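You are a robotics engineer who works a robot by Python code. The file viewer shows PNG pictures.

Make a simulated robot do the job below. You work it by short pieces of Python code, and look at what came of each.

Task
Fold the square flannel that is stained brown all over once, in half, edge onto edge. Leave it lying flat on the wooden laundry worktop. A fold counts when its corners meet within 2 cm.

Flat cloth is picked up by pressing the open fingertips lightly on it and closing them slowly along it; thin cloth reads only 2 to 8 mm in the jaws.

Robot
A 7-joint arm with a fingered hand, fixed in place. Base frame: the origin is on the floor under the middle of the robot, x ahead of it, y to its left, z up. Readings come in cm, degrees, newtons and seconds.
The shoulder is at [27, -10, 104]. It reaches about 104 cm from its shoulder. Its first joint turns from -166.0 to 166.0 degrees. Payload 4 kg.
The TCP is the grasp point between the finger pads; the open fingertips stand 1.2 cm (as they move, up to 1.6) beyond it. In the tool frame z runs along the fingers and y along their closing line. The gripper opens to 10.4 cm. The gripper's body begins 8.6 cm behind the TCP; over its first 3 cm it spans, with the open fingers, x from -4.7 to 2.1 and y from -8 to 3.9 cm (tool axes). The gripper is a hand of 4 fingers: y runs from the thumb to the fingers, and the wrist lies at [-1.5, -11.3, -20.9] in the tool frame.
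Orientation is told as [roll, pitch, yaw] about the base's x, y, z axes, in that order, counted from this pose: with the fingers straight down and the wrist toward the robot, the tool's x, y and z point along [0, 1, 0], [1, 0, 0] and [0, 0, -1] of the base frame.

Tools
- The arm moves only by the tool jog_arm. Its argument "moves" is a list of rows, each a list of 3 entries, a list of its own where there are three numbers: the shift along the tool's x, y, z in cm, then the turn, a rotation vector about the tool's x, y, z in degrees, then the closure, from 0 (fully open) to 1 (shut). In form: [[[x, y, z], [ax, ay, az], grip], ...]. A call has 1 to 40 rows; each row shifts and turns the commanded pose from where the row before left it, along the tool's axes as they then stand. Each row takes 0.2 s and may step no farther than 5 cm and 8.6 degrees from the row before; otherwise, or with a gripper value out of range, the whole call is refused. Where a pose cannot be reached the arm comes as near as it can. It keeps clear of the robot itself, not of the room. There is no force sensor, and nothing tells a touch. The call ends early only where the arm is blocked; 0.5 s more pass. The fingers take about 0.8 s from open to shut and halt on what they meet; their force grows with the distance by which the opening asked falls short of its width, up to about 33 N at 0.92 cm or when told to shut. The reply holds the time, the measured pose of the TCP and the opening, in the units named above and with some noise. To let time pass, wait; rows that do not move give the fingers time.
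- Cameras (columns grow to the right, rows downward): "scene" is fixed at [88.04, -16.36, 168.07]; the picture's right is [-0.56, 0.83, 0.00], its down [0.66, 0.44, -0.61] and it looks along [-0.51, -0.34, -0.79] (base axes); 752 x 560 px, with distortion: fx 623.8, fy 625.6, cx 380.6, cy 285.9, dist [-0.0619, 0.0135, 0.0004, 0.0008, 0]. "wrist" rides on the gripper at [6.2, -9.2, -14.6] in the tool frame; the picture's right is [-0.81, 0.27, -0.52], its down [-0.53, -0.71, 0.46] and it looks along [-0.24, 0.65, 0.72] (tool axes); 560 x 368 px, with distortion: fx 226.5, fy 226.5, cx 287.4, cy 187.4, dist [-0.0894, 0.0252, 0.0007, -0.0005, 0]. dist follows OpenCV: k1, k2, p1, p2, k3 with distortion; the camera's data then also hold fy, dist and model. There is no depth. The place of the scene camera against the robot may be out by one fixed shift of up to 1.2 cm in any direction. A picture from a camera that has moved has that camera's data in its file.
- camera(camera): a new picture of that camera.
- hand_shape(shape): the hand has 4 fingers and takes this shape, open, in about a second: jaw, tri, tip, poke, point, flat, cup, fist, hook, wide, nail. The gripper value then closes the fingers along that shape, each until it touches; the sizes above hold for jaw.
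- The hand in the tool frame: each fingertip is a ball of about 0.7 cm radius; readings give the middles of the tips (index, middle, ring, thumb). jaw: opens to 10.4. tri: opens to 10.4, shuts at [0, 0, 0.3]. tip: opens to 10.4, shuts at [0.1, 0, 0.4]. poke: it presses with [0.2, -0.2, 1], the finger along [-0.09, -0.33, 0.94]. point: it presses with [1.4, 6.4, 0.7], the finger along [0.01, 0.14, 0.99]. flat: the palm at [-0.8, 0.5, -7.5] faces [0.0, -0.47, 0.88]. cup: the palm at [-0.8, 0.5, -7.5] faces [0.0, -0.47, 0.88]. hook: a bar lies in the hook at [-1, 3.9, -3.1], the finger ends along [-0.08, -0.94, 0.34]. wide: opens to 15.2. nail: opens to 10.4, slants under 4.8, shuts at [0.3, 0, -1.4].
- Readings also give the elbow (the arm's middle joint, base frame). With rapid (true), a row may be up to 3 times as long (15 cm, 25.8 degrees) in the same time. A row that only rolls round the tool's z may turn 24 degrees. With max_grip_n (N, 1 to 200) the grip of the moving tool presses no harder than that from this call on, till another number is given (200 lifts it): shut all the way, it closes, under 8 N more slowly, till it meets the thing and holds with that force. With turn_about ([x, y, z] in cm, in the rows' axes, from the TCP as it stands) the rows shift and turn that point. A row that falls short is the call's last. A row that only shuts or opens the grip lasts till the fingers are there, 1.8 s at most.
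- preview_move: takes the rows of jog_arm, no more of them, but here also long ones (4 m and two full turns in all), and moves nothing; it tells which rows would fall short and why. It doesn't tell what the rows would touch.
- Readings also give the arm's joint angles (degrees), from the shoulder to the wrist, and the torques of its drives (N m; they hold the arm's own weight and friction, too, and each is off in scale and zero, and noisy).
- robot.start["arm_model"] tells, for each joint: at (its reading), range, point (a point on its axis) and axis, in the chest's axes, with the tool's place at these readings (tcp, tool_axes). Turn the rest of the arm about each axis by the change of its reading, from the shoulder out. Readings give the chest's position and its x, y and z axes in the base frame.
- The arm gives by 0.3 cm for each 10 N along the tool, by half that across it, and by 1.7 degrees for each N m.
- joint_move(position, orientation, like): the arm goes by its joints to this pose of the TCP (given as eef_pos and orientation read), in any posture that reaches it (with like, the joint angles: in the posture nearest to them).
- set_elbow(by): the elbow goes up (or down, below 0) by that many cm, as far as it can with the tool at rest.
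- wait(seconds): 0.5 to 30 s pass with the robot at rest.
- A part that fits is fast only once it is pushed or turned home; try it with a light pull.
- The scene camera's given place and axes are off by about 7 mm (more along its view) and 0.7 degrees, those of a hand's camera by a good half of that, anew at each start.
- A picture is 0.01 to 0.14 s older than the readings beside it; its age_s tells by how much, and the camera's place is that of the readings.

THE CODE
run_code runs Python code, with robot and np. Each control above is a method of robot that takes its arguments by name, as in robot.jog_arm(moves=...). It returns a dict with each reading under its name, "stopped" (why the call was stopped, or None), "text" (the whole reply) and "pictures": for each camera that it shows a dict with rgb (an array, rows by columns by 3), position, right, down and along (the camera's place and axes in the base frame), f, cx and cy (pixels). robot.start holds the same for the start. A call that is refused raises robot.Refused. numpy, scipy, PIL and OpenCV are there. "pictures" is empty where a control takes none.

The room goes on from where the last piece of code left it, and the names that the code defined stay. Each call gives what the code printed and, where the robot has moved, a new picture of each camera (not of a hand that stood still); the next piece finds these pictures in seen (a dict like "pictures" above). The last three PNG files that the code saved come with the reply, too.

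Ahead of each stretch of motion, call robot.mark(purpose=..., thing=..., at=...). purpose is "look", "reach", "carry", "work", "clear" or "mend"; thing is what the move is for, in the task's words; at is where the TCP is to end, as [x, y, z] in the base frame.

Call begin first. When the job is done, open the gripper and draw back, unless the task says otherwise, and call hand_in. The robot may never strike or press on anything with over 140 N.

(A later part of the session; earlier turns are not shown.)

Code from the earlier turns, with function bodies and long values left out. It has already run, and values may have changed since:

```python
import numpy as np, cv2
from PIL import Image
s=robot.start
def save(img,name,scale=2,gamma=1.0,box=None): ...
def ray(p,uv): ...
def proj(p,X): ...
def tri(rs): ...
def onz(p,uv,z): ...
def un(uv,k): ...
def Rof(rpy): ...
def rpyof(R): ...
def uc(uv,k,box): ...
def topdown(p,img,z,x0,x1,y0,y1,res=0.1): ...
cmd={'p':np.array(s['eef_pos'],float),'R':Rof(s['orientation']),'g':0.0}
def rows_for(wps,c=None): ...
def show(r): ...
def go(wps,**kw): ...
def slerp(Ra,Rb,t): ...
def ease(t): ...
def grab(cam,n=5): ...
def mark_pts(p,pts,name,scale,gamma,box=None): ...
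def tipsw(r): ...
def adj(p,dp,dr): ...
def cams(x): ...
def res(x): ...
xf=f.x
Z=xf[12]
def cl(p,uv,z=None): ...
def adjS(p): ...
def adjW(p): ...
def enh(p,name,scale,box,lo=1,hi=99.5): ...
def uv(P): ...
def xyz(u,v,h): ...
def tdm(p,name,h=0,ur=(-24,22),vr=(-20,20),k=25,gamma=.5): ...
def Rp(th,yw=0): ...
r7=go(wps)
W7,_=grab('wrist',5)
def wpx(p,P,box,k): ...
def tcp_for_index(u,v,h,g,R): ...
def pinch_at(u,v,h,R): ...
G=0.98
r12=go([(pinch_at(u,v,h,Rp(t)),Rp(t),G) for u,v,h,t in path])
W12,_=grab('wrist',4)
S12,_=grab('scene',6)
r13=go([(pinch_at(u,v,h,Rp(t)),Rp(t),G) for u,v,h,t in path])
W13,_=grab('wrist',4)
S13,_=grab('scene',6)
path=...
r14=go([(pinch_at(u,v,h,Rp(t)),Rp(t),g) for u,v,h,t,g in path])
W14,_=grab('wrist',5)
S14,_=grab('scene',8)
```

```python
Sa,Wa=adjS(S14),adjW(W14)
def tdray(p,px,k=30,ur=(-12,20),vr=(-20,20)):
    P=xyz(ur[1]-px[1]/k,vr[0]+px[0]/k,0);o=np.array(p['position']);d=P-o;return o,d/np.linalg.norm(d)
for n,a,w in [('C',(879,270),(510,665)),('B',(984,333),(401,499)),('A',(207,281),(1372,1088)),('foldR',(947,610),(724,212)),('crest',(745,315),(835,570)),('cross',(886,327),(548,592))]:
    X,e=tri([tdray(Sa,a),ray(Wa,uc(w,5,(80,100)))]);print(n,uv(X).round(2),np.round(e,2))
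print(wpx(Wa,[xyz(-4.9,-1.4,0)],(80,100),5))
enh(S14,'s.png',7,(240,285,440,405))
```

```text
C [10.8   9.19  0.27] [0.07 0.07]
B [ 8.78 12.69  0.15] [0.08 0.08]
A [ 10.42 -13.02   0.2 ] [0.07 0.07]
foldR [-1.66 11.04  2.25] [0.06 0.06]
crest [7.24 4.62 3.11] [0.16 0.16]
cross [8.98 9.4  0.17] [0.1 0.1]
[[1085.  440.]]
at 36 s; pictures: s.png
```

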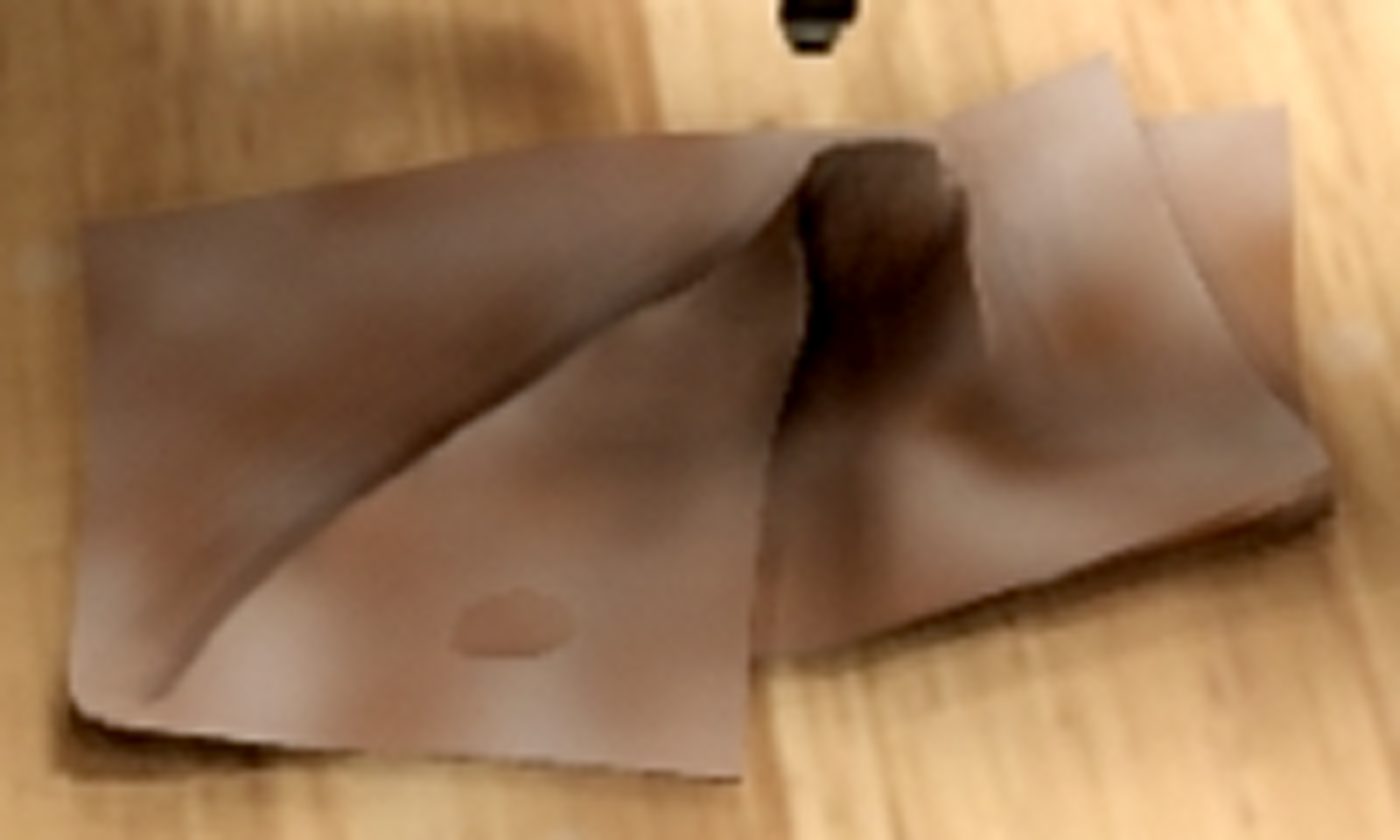

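```python
off=np.array(r14['eef_pos'])-cmd['p'];print(off)
IDX=np.array([0.0,2.68,0.38])
def idx_at(u,v,h,R,ix=None): return xyz(u,v,h)-R@(IDX if ix is None else ix)-off
print(uv(tipsw(r14)).round(2))
robot.mark(purpose='mend',thing='brown stained flannel: near corner',at=(idx_at(9.95,8.55,.55,Rp(15))+off).tolist())
path=[(7.8,3.1,7.2,-7),(8.3,4.3,6.8,-2),(8.9,5.8,6.0,4),(9.5,7.2,4.8,9),(9.85,8.15,3.4,13),(9.95,8.5,2.1,15),(9.95,8.55,1.2,15),(9.95,8.55,.75,15),(9.95,8.55,.55,15)]
r15=go([(idx_at(u,v,h,Rp(t)),Rp(t),.63) for u,v,h,t in path]);show(r15)
print(uv(tipsw(r15)).round(2),np.array(r15['eef_pos'])-cmd['p'])
W15,_=grab('wrist',5)
enh(W15,'w.png',7,(190,110,390,280))
```

```text
[-0.07054459  0.19182887  0.24562718]
[[ 7.35  2.44  7.53]
 [11.17  1.53 12.09]
 [11.65 -0.1  12.88]
 [12.67  2.53  6.75]]
time 38.1
stopped None
eef_pos [37.59, -48.79, 92.97]
orientation [0.0, 14.7, 44.5]
opening 3.85
fingertips [[0.01, 2.56, 0.46], [-0.91, -0.38, -4.72], [-2.54, -0.73, -5.58], [0.09, -2.7, 0.32]]
joint angles [92.5, 19.2, 14.1, 122.1, 17.5, 53.0, -135.5]
joint torques [-0.04, -13.49, -0.12, -5.44, 0.08, -0.12, -0.04]
[[ 9.95  8.48  0.62]
 [11.48  7.56  6.38]
 [11.61  5.94  7.3 ]
 [15.    8.58  2.09]] [0.07437871 0.23428371 0.34921668]
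at 38 s; pictures: scene, wrist, w.png
```

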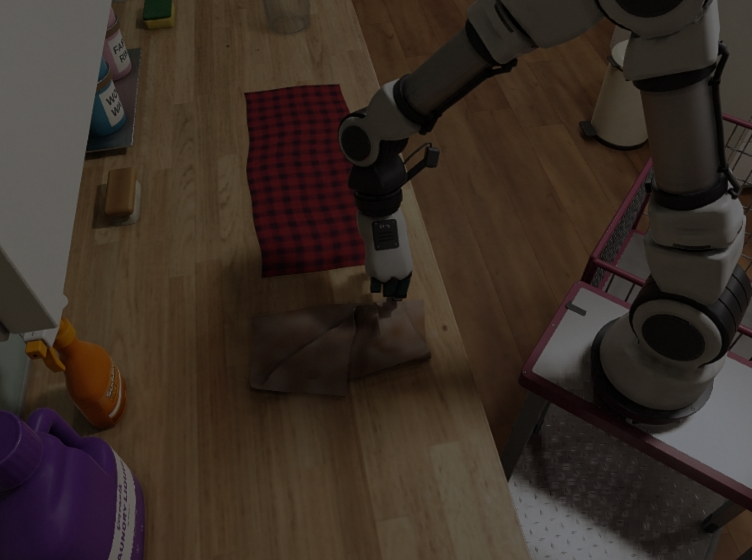

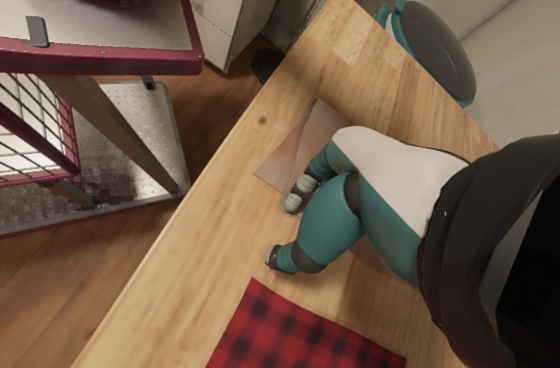

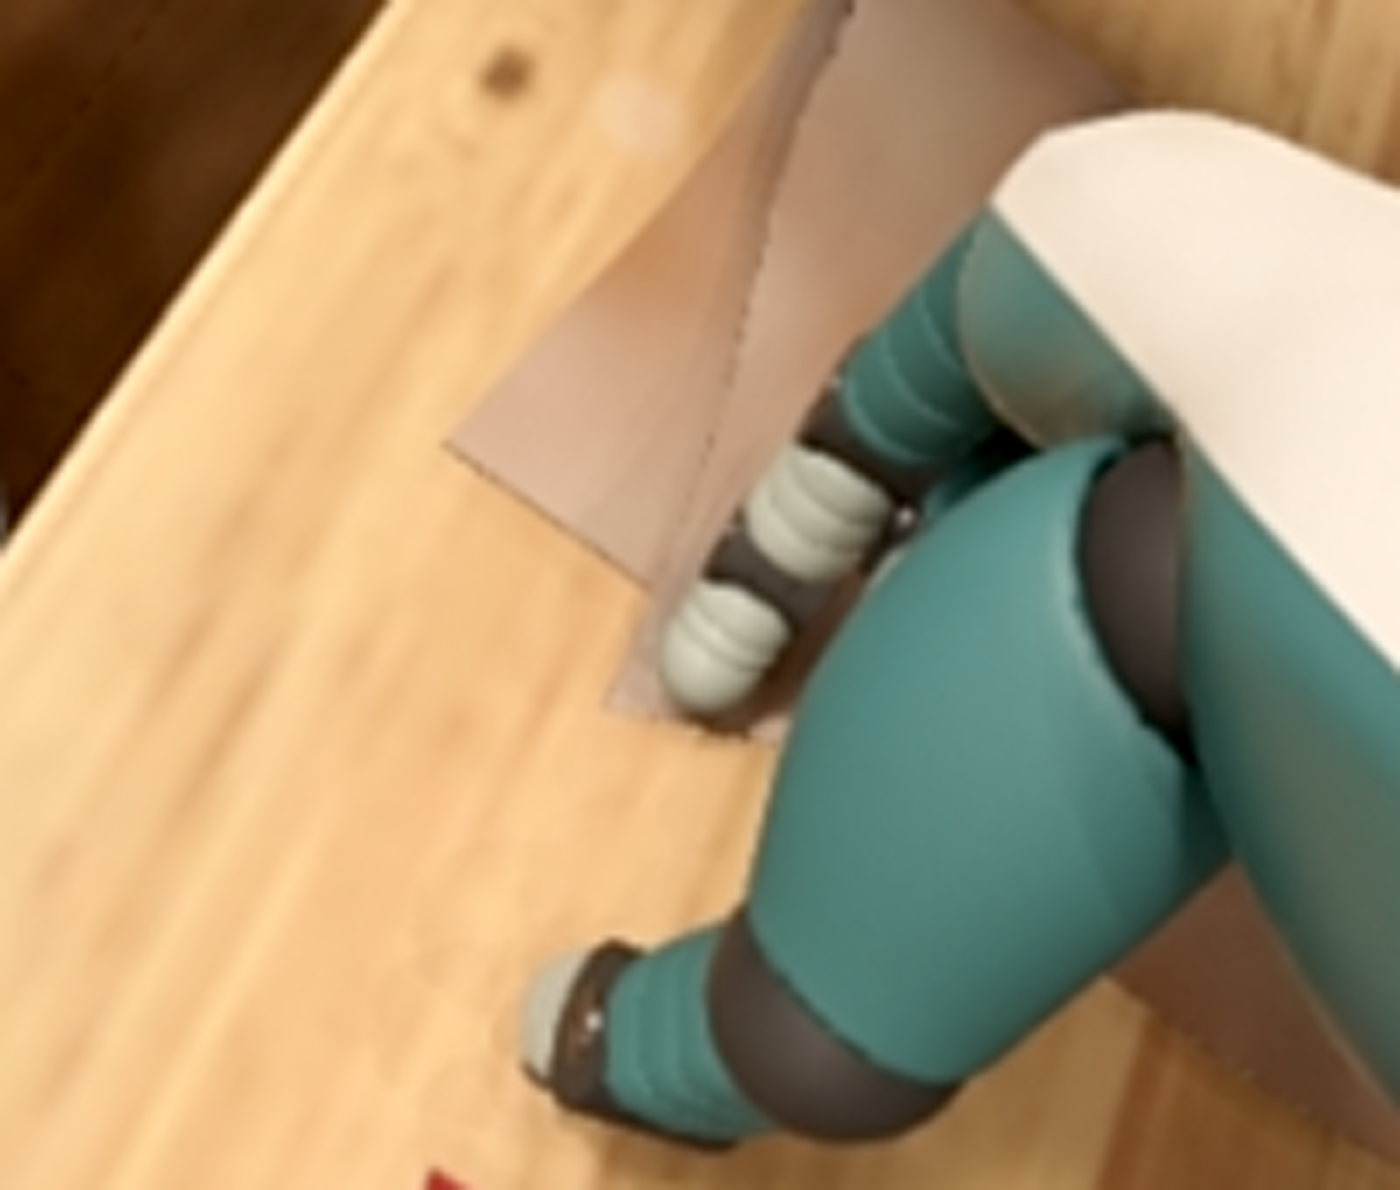

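```python
robot.mark(purpose='mend',thing='brown stained flannel: near corner',at=(idx_at(9.0,11.9,.55,Rp(15))+off).tolist())
path=[(9.93,8.8),(9.87,9.3),(9.78,9.9),(9.67,10.5),(9.55,11.1),(9.42,11.55),(9.3,11.8)]
r16=go([(idx_at(u,v,.55,Rp(15)),Rp(15),.63) for u,v in path]);show(r16)
print(uv(tipsw(r16)).round(2),np.array(r16['eef_pos'])-cmd['p'])
W16,_=grab('wrist',5);S16,_=grab('scene',8)
enh(W16,'w.png',7,(190,110,390,280));tdm(adjS(S16),'td.png',ur=(-12,20),k=30)
```

```text
time 40.0
stopped None
eef_pos [35.55, -46.21, 92.99]
orientation [-0.2, 14.7, 44.6]
opening 3.8
fingertips [[0.01, 2.56, 0.46], [-0.96, -0.36, -4.75], [-2.54, -0.73, -5.58], [0.01, -2.85, 0.26]]
joint angles [94.5, 16.1, 13.7, 127.0, 18.4, 51.9, -138.6]
joint torques [-0.46, -11.84, -0.4, -3.49, -0.15, 0.33, 0.08]
[[ 9.58 11.75  0.64]
 [11.08 10.8   6.42]
 [11.23  9.22  7.33]
 [14.76 11.76  2.21]] [-0.1398709   0.04812473  0.36921668]
at 40 s; pictures: scene, wrist, w.png, td.png
```

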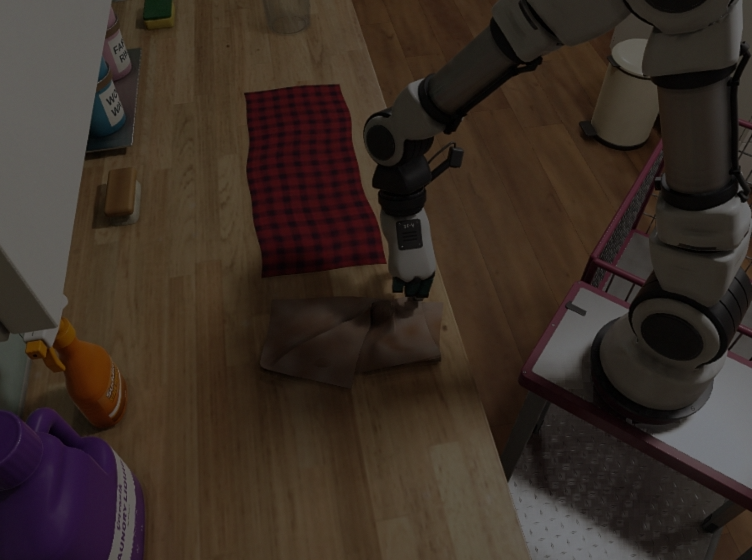

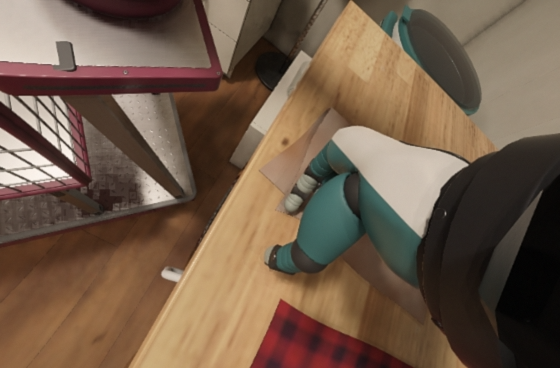

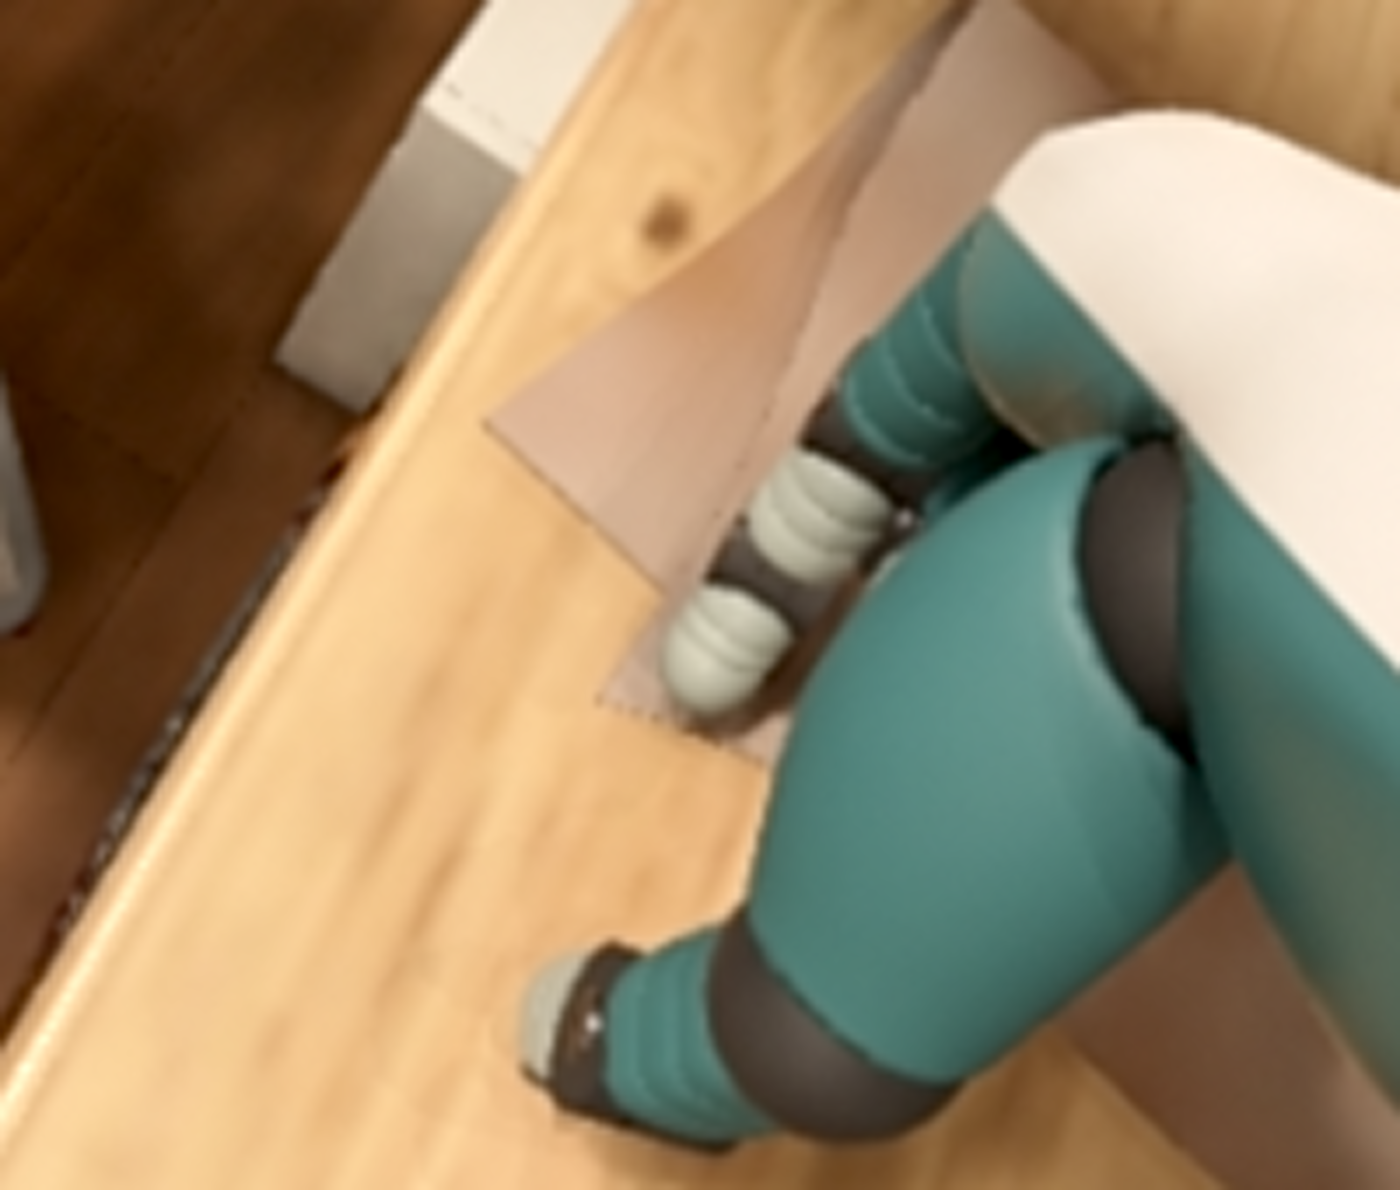

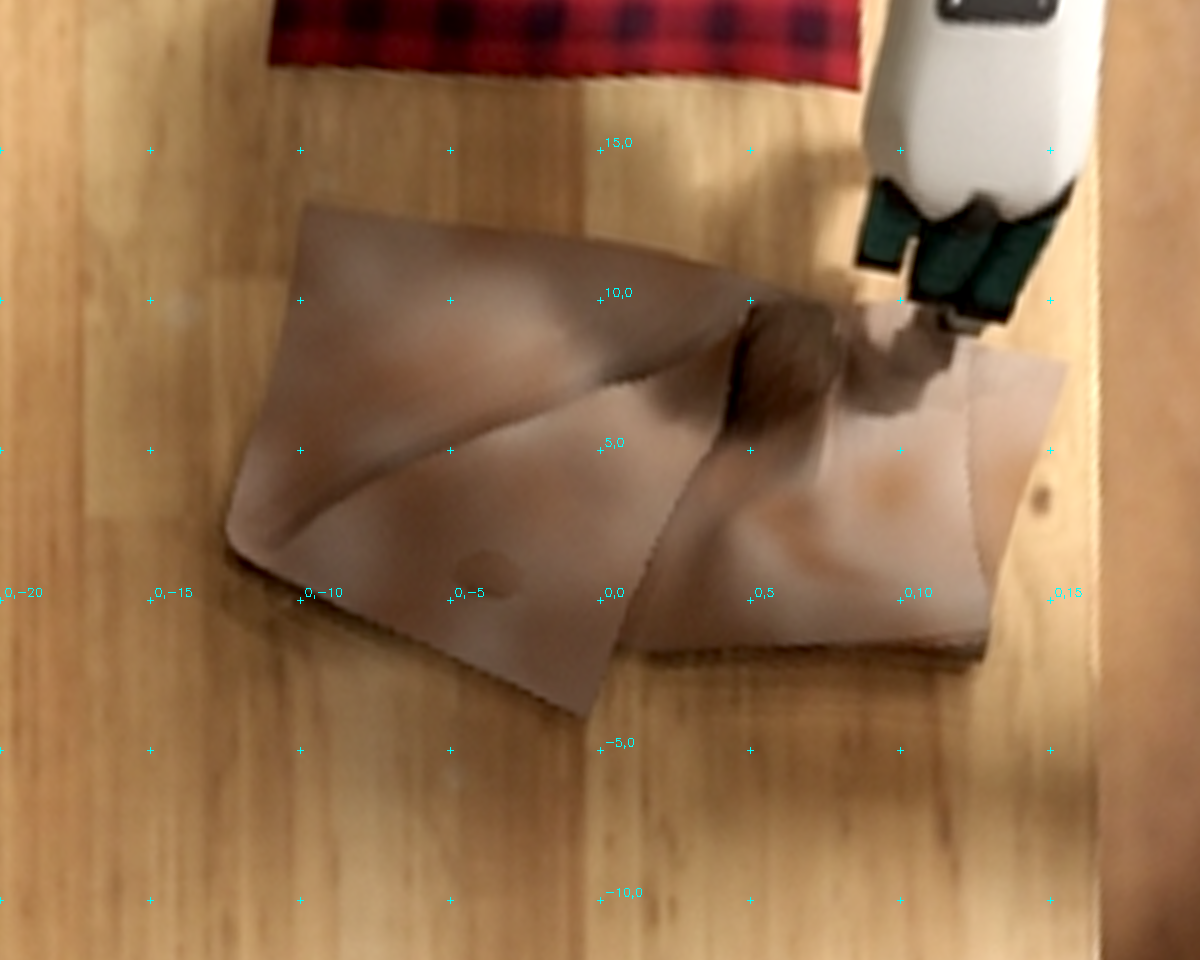

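```python
c=cams(xf);Rs=Rof(s['orientation']);ps=np.array(s['eef_pos'])
J={}
for n,a,w in [('tip',(594,553),(778,900)),('dip',(595,490),(822,852)),('ip',(598,392),(915,775))]:
    X,e=tri([ray(c['S'],uc(a,8,(410,0))),ray(c['W0'],un(w,3))]);J[n]=Rs.T@(X-ps);print(n,J[n].round(2),np.round(e,2))
l1=np.linalg.norm(J['tip']-J['dip']);l2=np.linalg.norm(J['ip']-J['dip']);print(l1,l2)
Wk=adjW(W7);Rk=Rof(r7['orientation']);pk=np.array(r7['eef_pos'])
prev=np.array(r7['fingertips'][3])
for n,q,l in [('dip',(598,885),l1),('ip',(815,885),l2)]:
    o,d=ray(Wk,uc(q,7,(190,130)));o=Rk.T@(o-pk);d=Rk.T@d
    t=(prev-o)@d;perp=np.linalg.norm(o+t*d-prev);t-=np.sqrt(max(0,l*l-perp*perp));prev=o+t*d;print(n,prev.round(2))
```

```text
tip [ 0.05 -5.94  0.38] [0.01 0.01]
dip [ 0.22 -5.18 -1.52] [0.01 0.01]
ip [ 0.32 -4.12 -4.37] [0.16 0.16]
2.055944638400371 3.0407570918371136
dip [ 0.44 -3.5  -1.54]
ip [-0.15 -3.99 -4.48]
at 40 s; pictures: none, as the robot has not moved
```

```python
def tcp_at(u,v,h): return xyz(u,v,h)-off
cur=uv(cmd['p']+off);print(cur)
robot.mark(purpose='mend',thing='brown stained flannel: near corner',at=xyz(14.5,7.5,5.6).tolist())
path=[(cur[0]+.03,11.8,cur[2]+.4,15),(cur[0]+.15,11.7,cur[2]+1.3,13),(12.4,11.2,4.0,8),(12.9,10.3,5.1,1),(13.4,9.2,5.7,-6),(13.9,8.3,5.8,-13),(14.3,7.7,5.7,-18),(14.5,7.5,5.6,-20)]
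r17=go([(tcp_at(u,v,h),Rp(t),.63) for u,v,h,t in path]);show(r17)
W17,_=grab('wrist',8);S17,_=grab('scene',10)
enh(W17,'w.png',8,(160,130,340,280));tdm(adjS(S17),'td.png',ur=(-12,20),k=30);enh(S17,'s.png',12,(350,275,450,355))
```

```text
[11.79032998 11.8         1.61068685]
time 42.0
stopped None
eef_pos [36.73, -50.95, 96.75]
orientation [-0.1, -20.1, 44.8]
opening 4.02
fingertips [[0.06, 2.59, 0.42], [-0.96, -0.36, -4.75], [-2.54, -0.73, -5.58], [0.01, -2.85, 0.26]]
joint angles [104.9, 33.3, 16.8, 105.2, 29.9, 86.7, -146.1]
joint torques [-0.1, -20.11, 1.58, -5.47, 0.6, 0.74, 0.04]
at 42 s; pictures: scene, wrist, w.png, td.png, s.png
```

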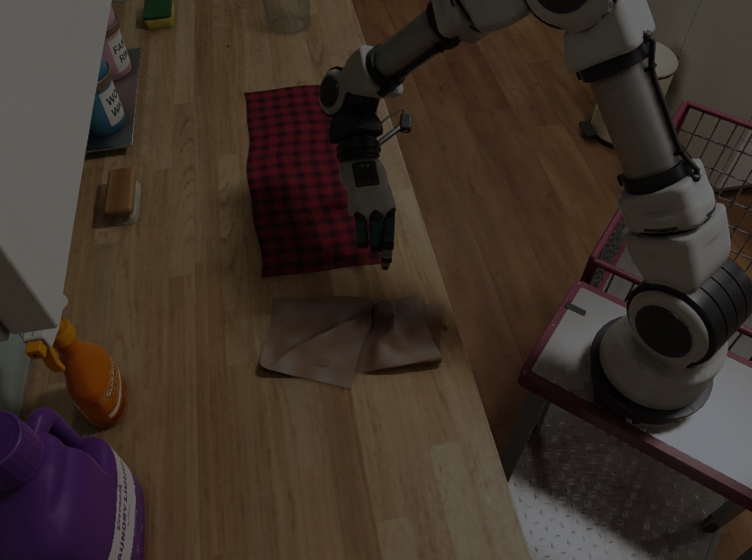

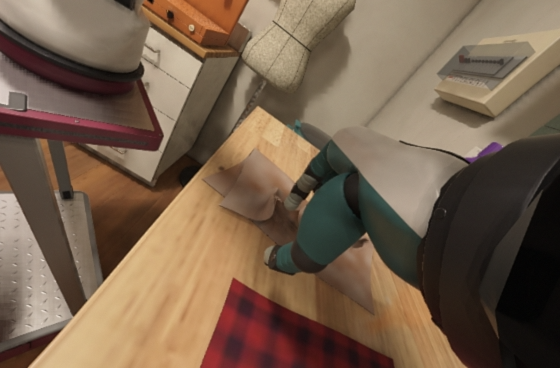

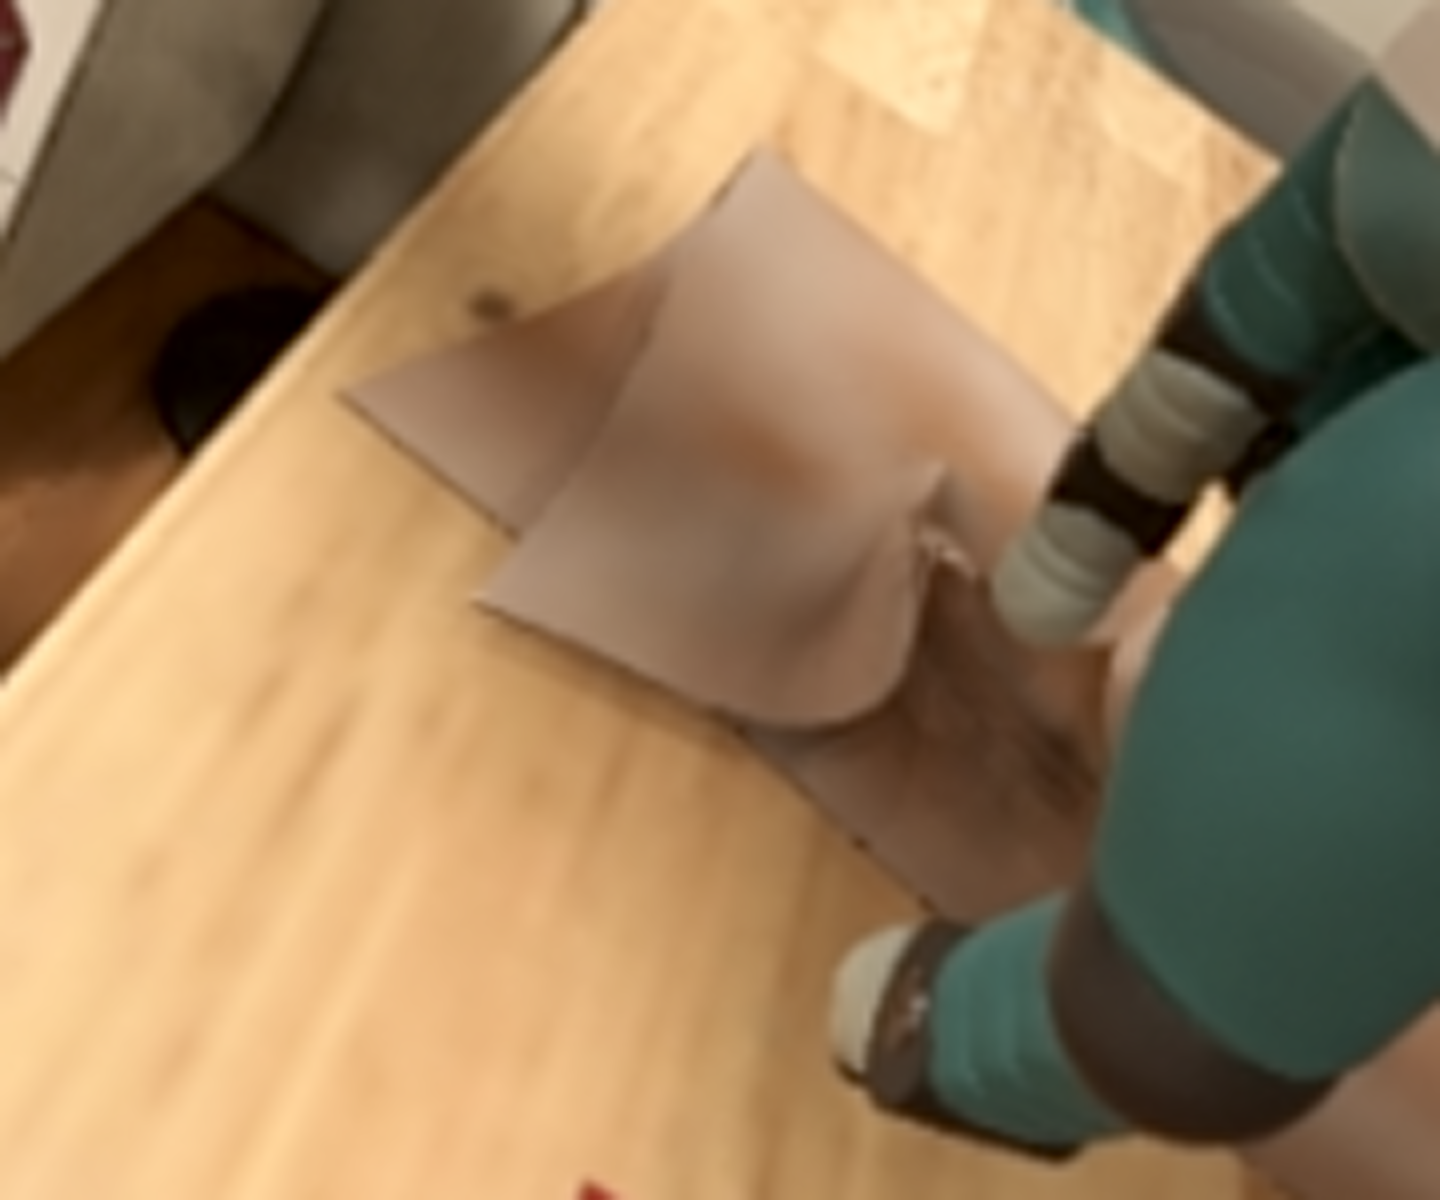

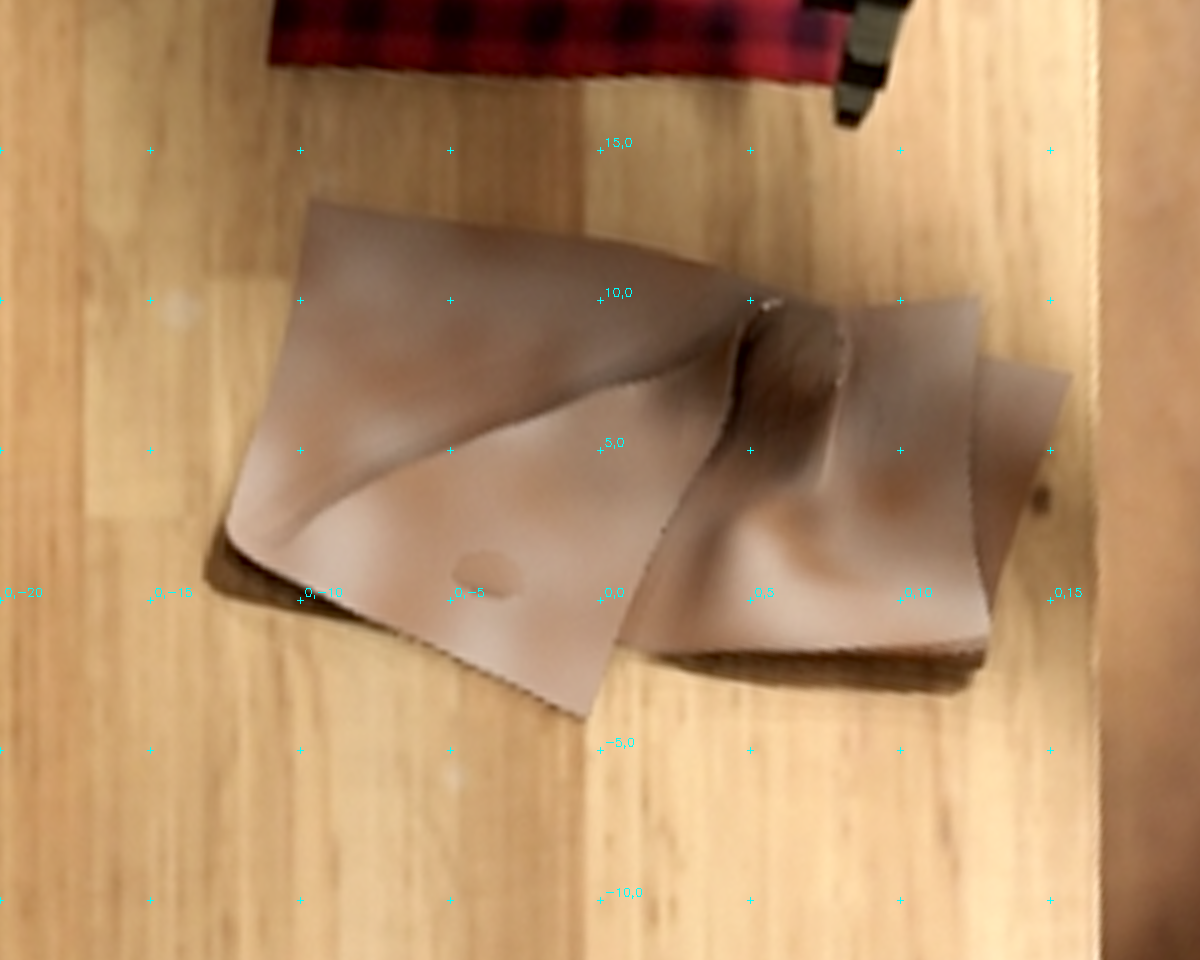

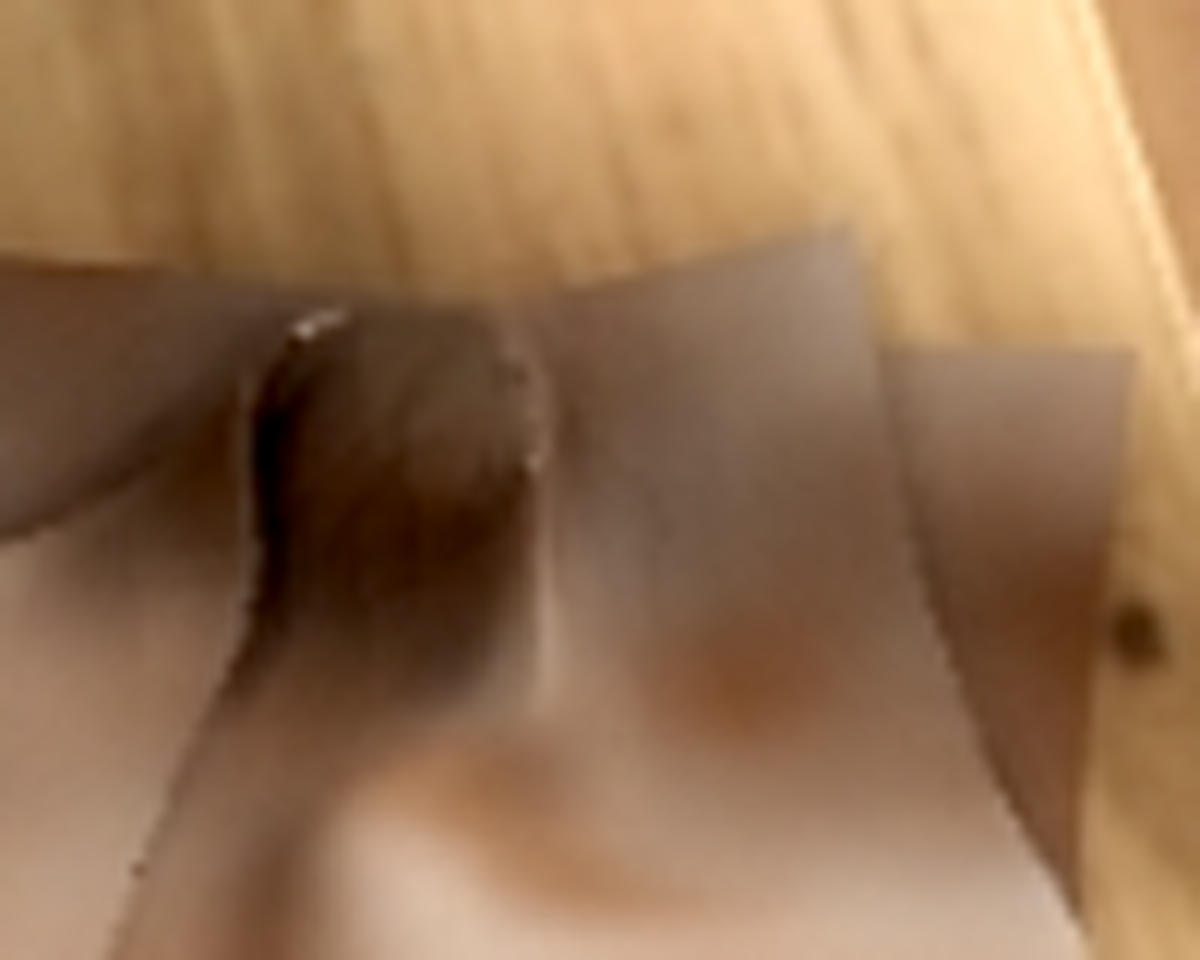

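```python
def epi(Pa,boxa,ka,pts,Pb,boxb,kb,name,hs=range(0,5)):
    a=Pb['rgb'][boxb[1]:boxb[3],boxb[0]:boxb[2]].astype(np.float32);l,h=np.percentile(a,1),np.percentile(a,99.5)
    a=np.ascontiguousarray(cv2.resize(((a-l)/(h-l)).clip(0,1)**0.7*255,None,fx=kb,fy=kb,interpolation=cv2.INTER_CUBIC).clip(0,255).astype(np.uint8))
    for i,q in enumerate(pts):
        P=np.array([onz(Pa,uc(q,ka,boxa),Z+hh) for hh in hs])
        w=wpx(Pb,P,boxb[:2],kb).astype(int)
        print(i,q,uv(P)[:,:2].round(1).tolist())
        col=[(0,255,0),(0,255,255),(255,255,0),(80,120,255)][i%4]
        cv2.polylines(a,[w.reshape(-1,1,2)],False,col,1)
        for j,ww in enumerate(w): cv2.circle(a,tuple(int(t) for t in ww),3 if j else 5,col,-1)
        cv2.putText(a,str(i),(int(w[0][0])-22,int(w[0][1])+16),0,.6,col,2)
    Image.fromarray(a).save(name)
Sa,Wa=adjS(S17),adjW(W17)
epi(Wa,(160,130),8,[(475,600),(600,655),(720,712),(800,726),(870,706),(905,660),(920,590),(930,555),(975,580),(945,465),(338,393)],Sa,(355,275,450,340),14,'epi.png',hs=[0,1,2,3,4])
```

```text
0 (475, 600) [[9.7, 12.7], [10.9, 12.7], [12.0, 12.8], [13.2, 12.8], [14.3, 12.9]]
1 (600, 655) [[9.4, 10.9], [10.5, 11.0], [11.7, 11.2], [12.9, 11.3], [14.1, 11.5]]
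2 (720, 712) [[9.1, 9.0], [10.3, 9.3], [11.5, 9.6], [12.7, 9.8], [13.9, 10.1]]
3 (800, 726) [[8.5, 7.8], [9.7, 8.2], [11.0, 8.5], [12.2, 8.9], [13.4, 9.2]]
4 (870, 706) [[7.2, 6.8], [8.5, 7.2], [9.9, 7.6], [11.2, 8.1], [12.5, 8.5]]
5 (905, 660) [[5.7, 6.4], [7.1, 6.9], [8.5, 7.3], [10.0, 7.7], [11.4, 8.2]]
6 (920, 590) [[3.8, 6.4], [5.3, 6.9], [6.8, 7.3], [8.4, 7.7], [9.9, 8.2]]
7 (930, 555) [[2.7, 6.4], [4.3, 6.8], [5.9, 7.3], [7.5, 7.7], [9.1, 8.1]]
8 (975, 580) [[2.6, 5.4], [4.2, 5.9], [5.8, 6.4], [7.4, 6.9], [9.0, 7.4]]
9 (945, 465) [[-0.3, 6.5], [1.5, 6.9], [3.3, 7.3], [5.1, 7.8], [6.8, 8.2]]
10 (338, 393) [[7.4, 15.7], [8.7, 15.6], [10.0, 15.5], [11.3, 15.3], [12.6, 15.2]]
at 42 s; pictures: epi.png
```

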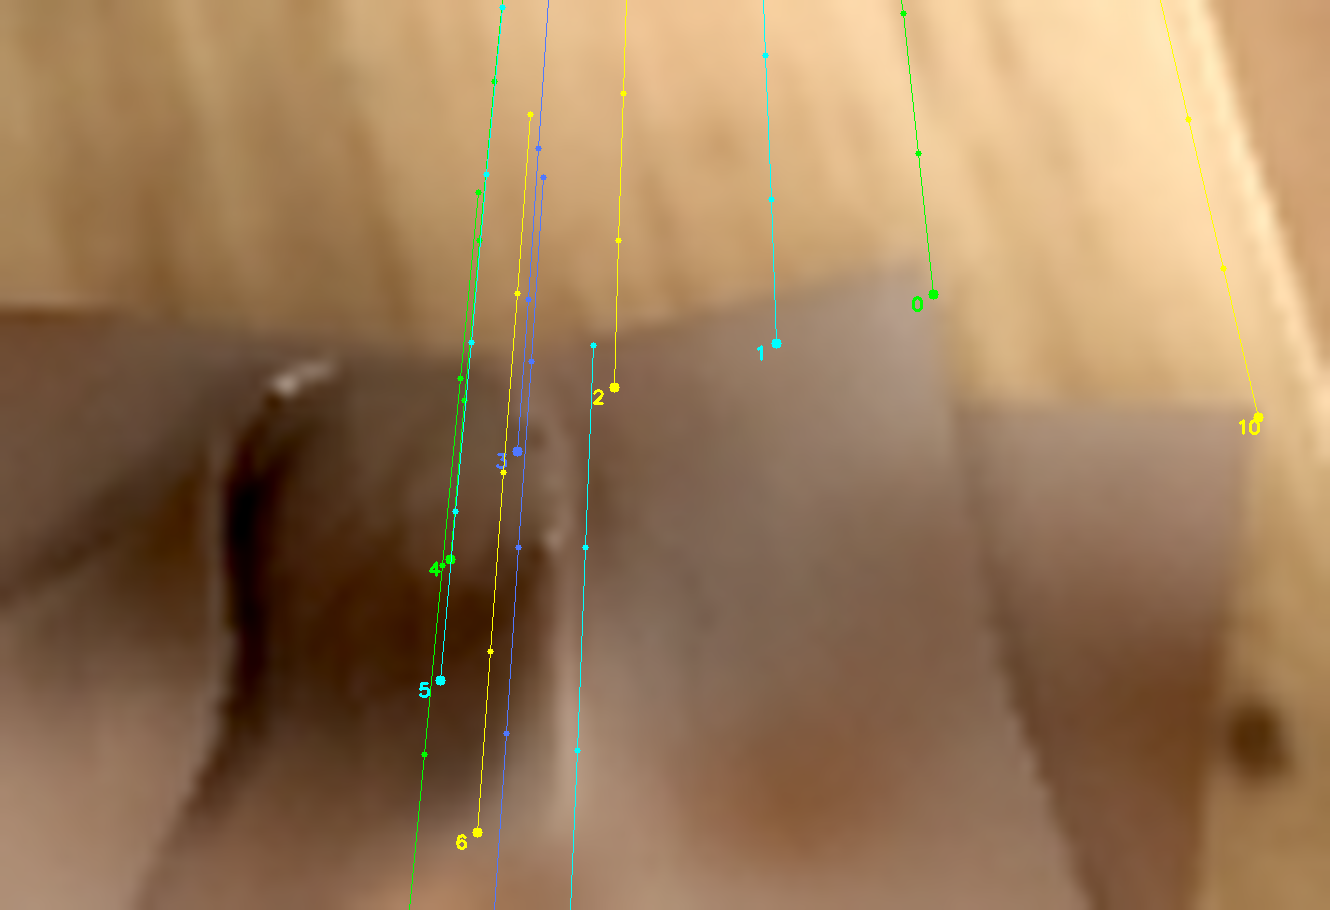

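```python
off=np.array(r17['eef_pos'])-cmd['p'];print(off,uv(tipsw(r17)).round(2))
def thumb_tool(g): return np.array([0.03,-(0.85+5.2*(1-g)),0.28])
def thumb_at(u,v,h,R,g): return xyz(u,v,h)-R@thumb_tool(g)-off
g=.55
path=[(16.4,7.3,3.7,-22,.59),(15.0,6.8,2.9,-25,g),(13.0,6.3,2.0,-28,g),(10.8,6.0,1.4,-30,g),(8.8,5.95,1.1,-30,g),(7.4,5.95,1.0,-30,g),(6.75,6.1,1.0,-30,g),(6.6,6.6,1.0,-30,g),(6.6,7.3,1.0,-30,g),(6.65,8.0,1.0,-30,g),(6.7,8.7,1.0,-30,g),(6.75,9.2,1.0,-30,g)]
wps=[(thumb_at(u,v,h,Rp(t),g),Rp(t),g) for u,v,h,t,g in path]
print(robot.preview_move(moves=rows_for(wps))['text'])
robot.mark(purpose='mend',thing='brown stained flannel: near corner',at=(wps[-1][0]+off).tolist())
r18=go(wps);show(r18);print(uv(tipsw(r18)).round(2))
W18,_=grab('wrist',6);S18,_=grab('scene',8)
enh(W18,'w.png',7,(160,150,360,320));tdm(adjS(S18),'td.png',ur=(-12,20),k=30)
```

```text
[-0.06155184  0.26983922  0.13990353] [[11.86  7.61  5.99]
 [16.41  6.6   9.83]
 [17.04  5.02 10.49]
 [17.03  7.56  4.27]]
every row is in reach
fingertips at the last pose, as now bent (base frame): [[44.6, -40.9, 95.1], [41.6, -45.2, 98.1], [42.2, -46.8, 98.6], [41.3, -44.2, 92.5]]
time 44.7
stopped None
eef_pos [42.94, -42.59, 94.08]
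orientation [0.0, -29.8, 44.8]
opening 4.6
fingertips [[0.05, 3.01, 0.42], [-0.96, -0.36, -4.75], [-2.54, -0.73, -5.58], [0.03, -3.05, 0.24]]
joint angles [103.6, 33.9, 20.5, 118.6, 37.5, 80.8, -151.0]
joint torques [-0.5, -17.92, 1.68, -4.5, 0.4, 1.07, 0.1]
[[1.32 9.17 3.96]
 [6.82 8.15 6.77]
 [7.55 6.57 7.3 ]
 [6.67 9.14 1.1 ]]
at 45 s; pictures: scene, wrist, w.png, td.png
```

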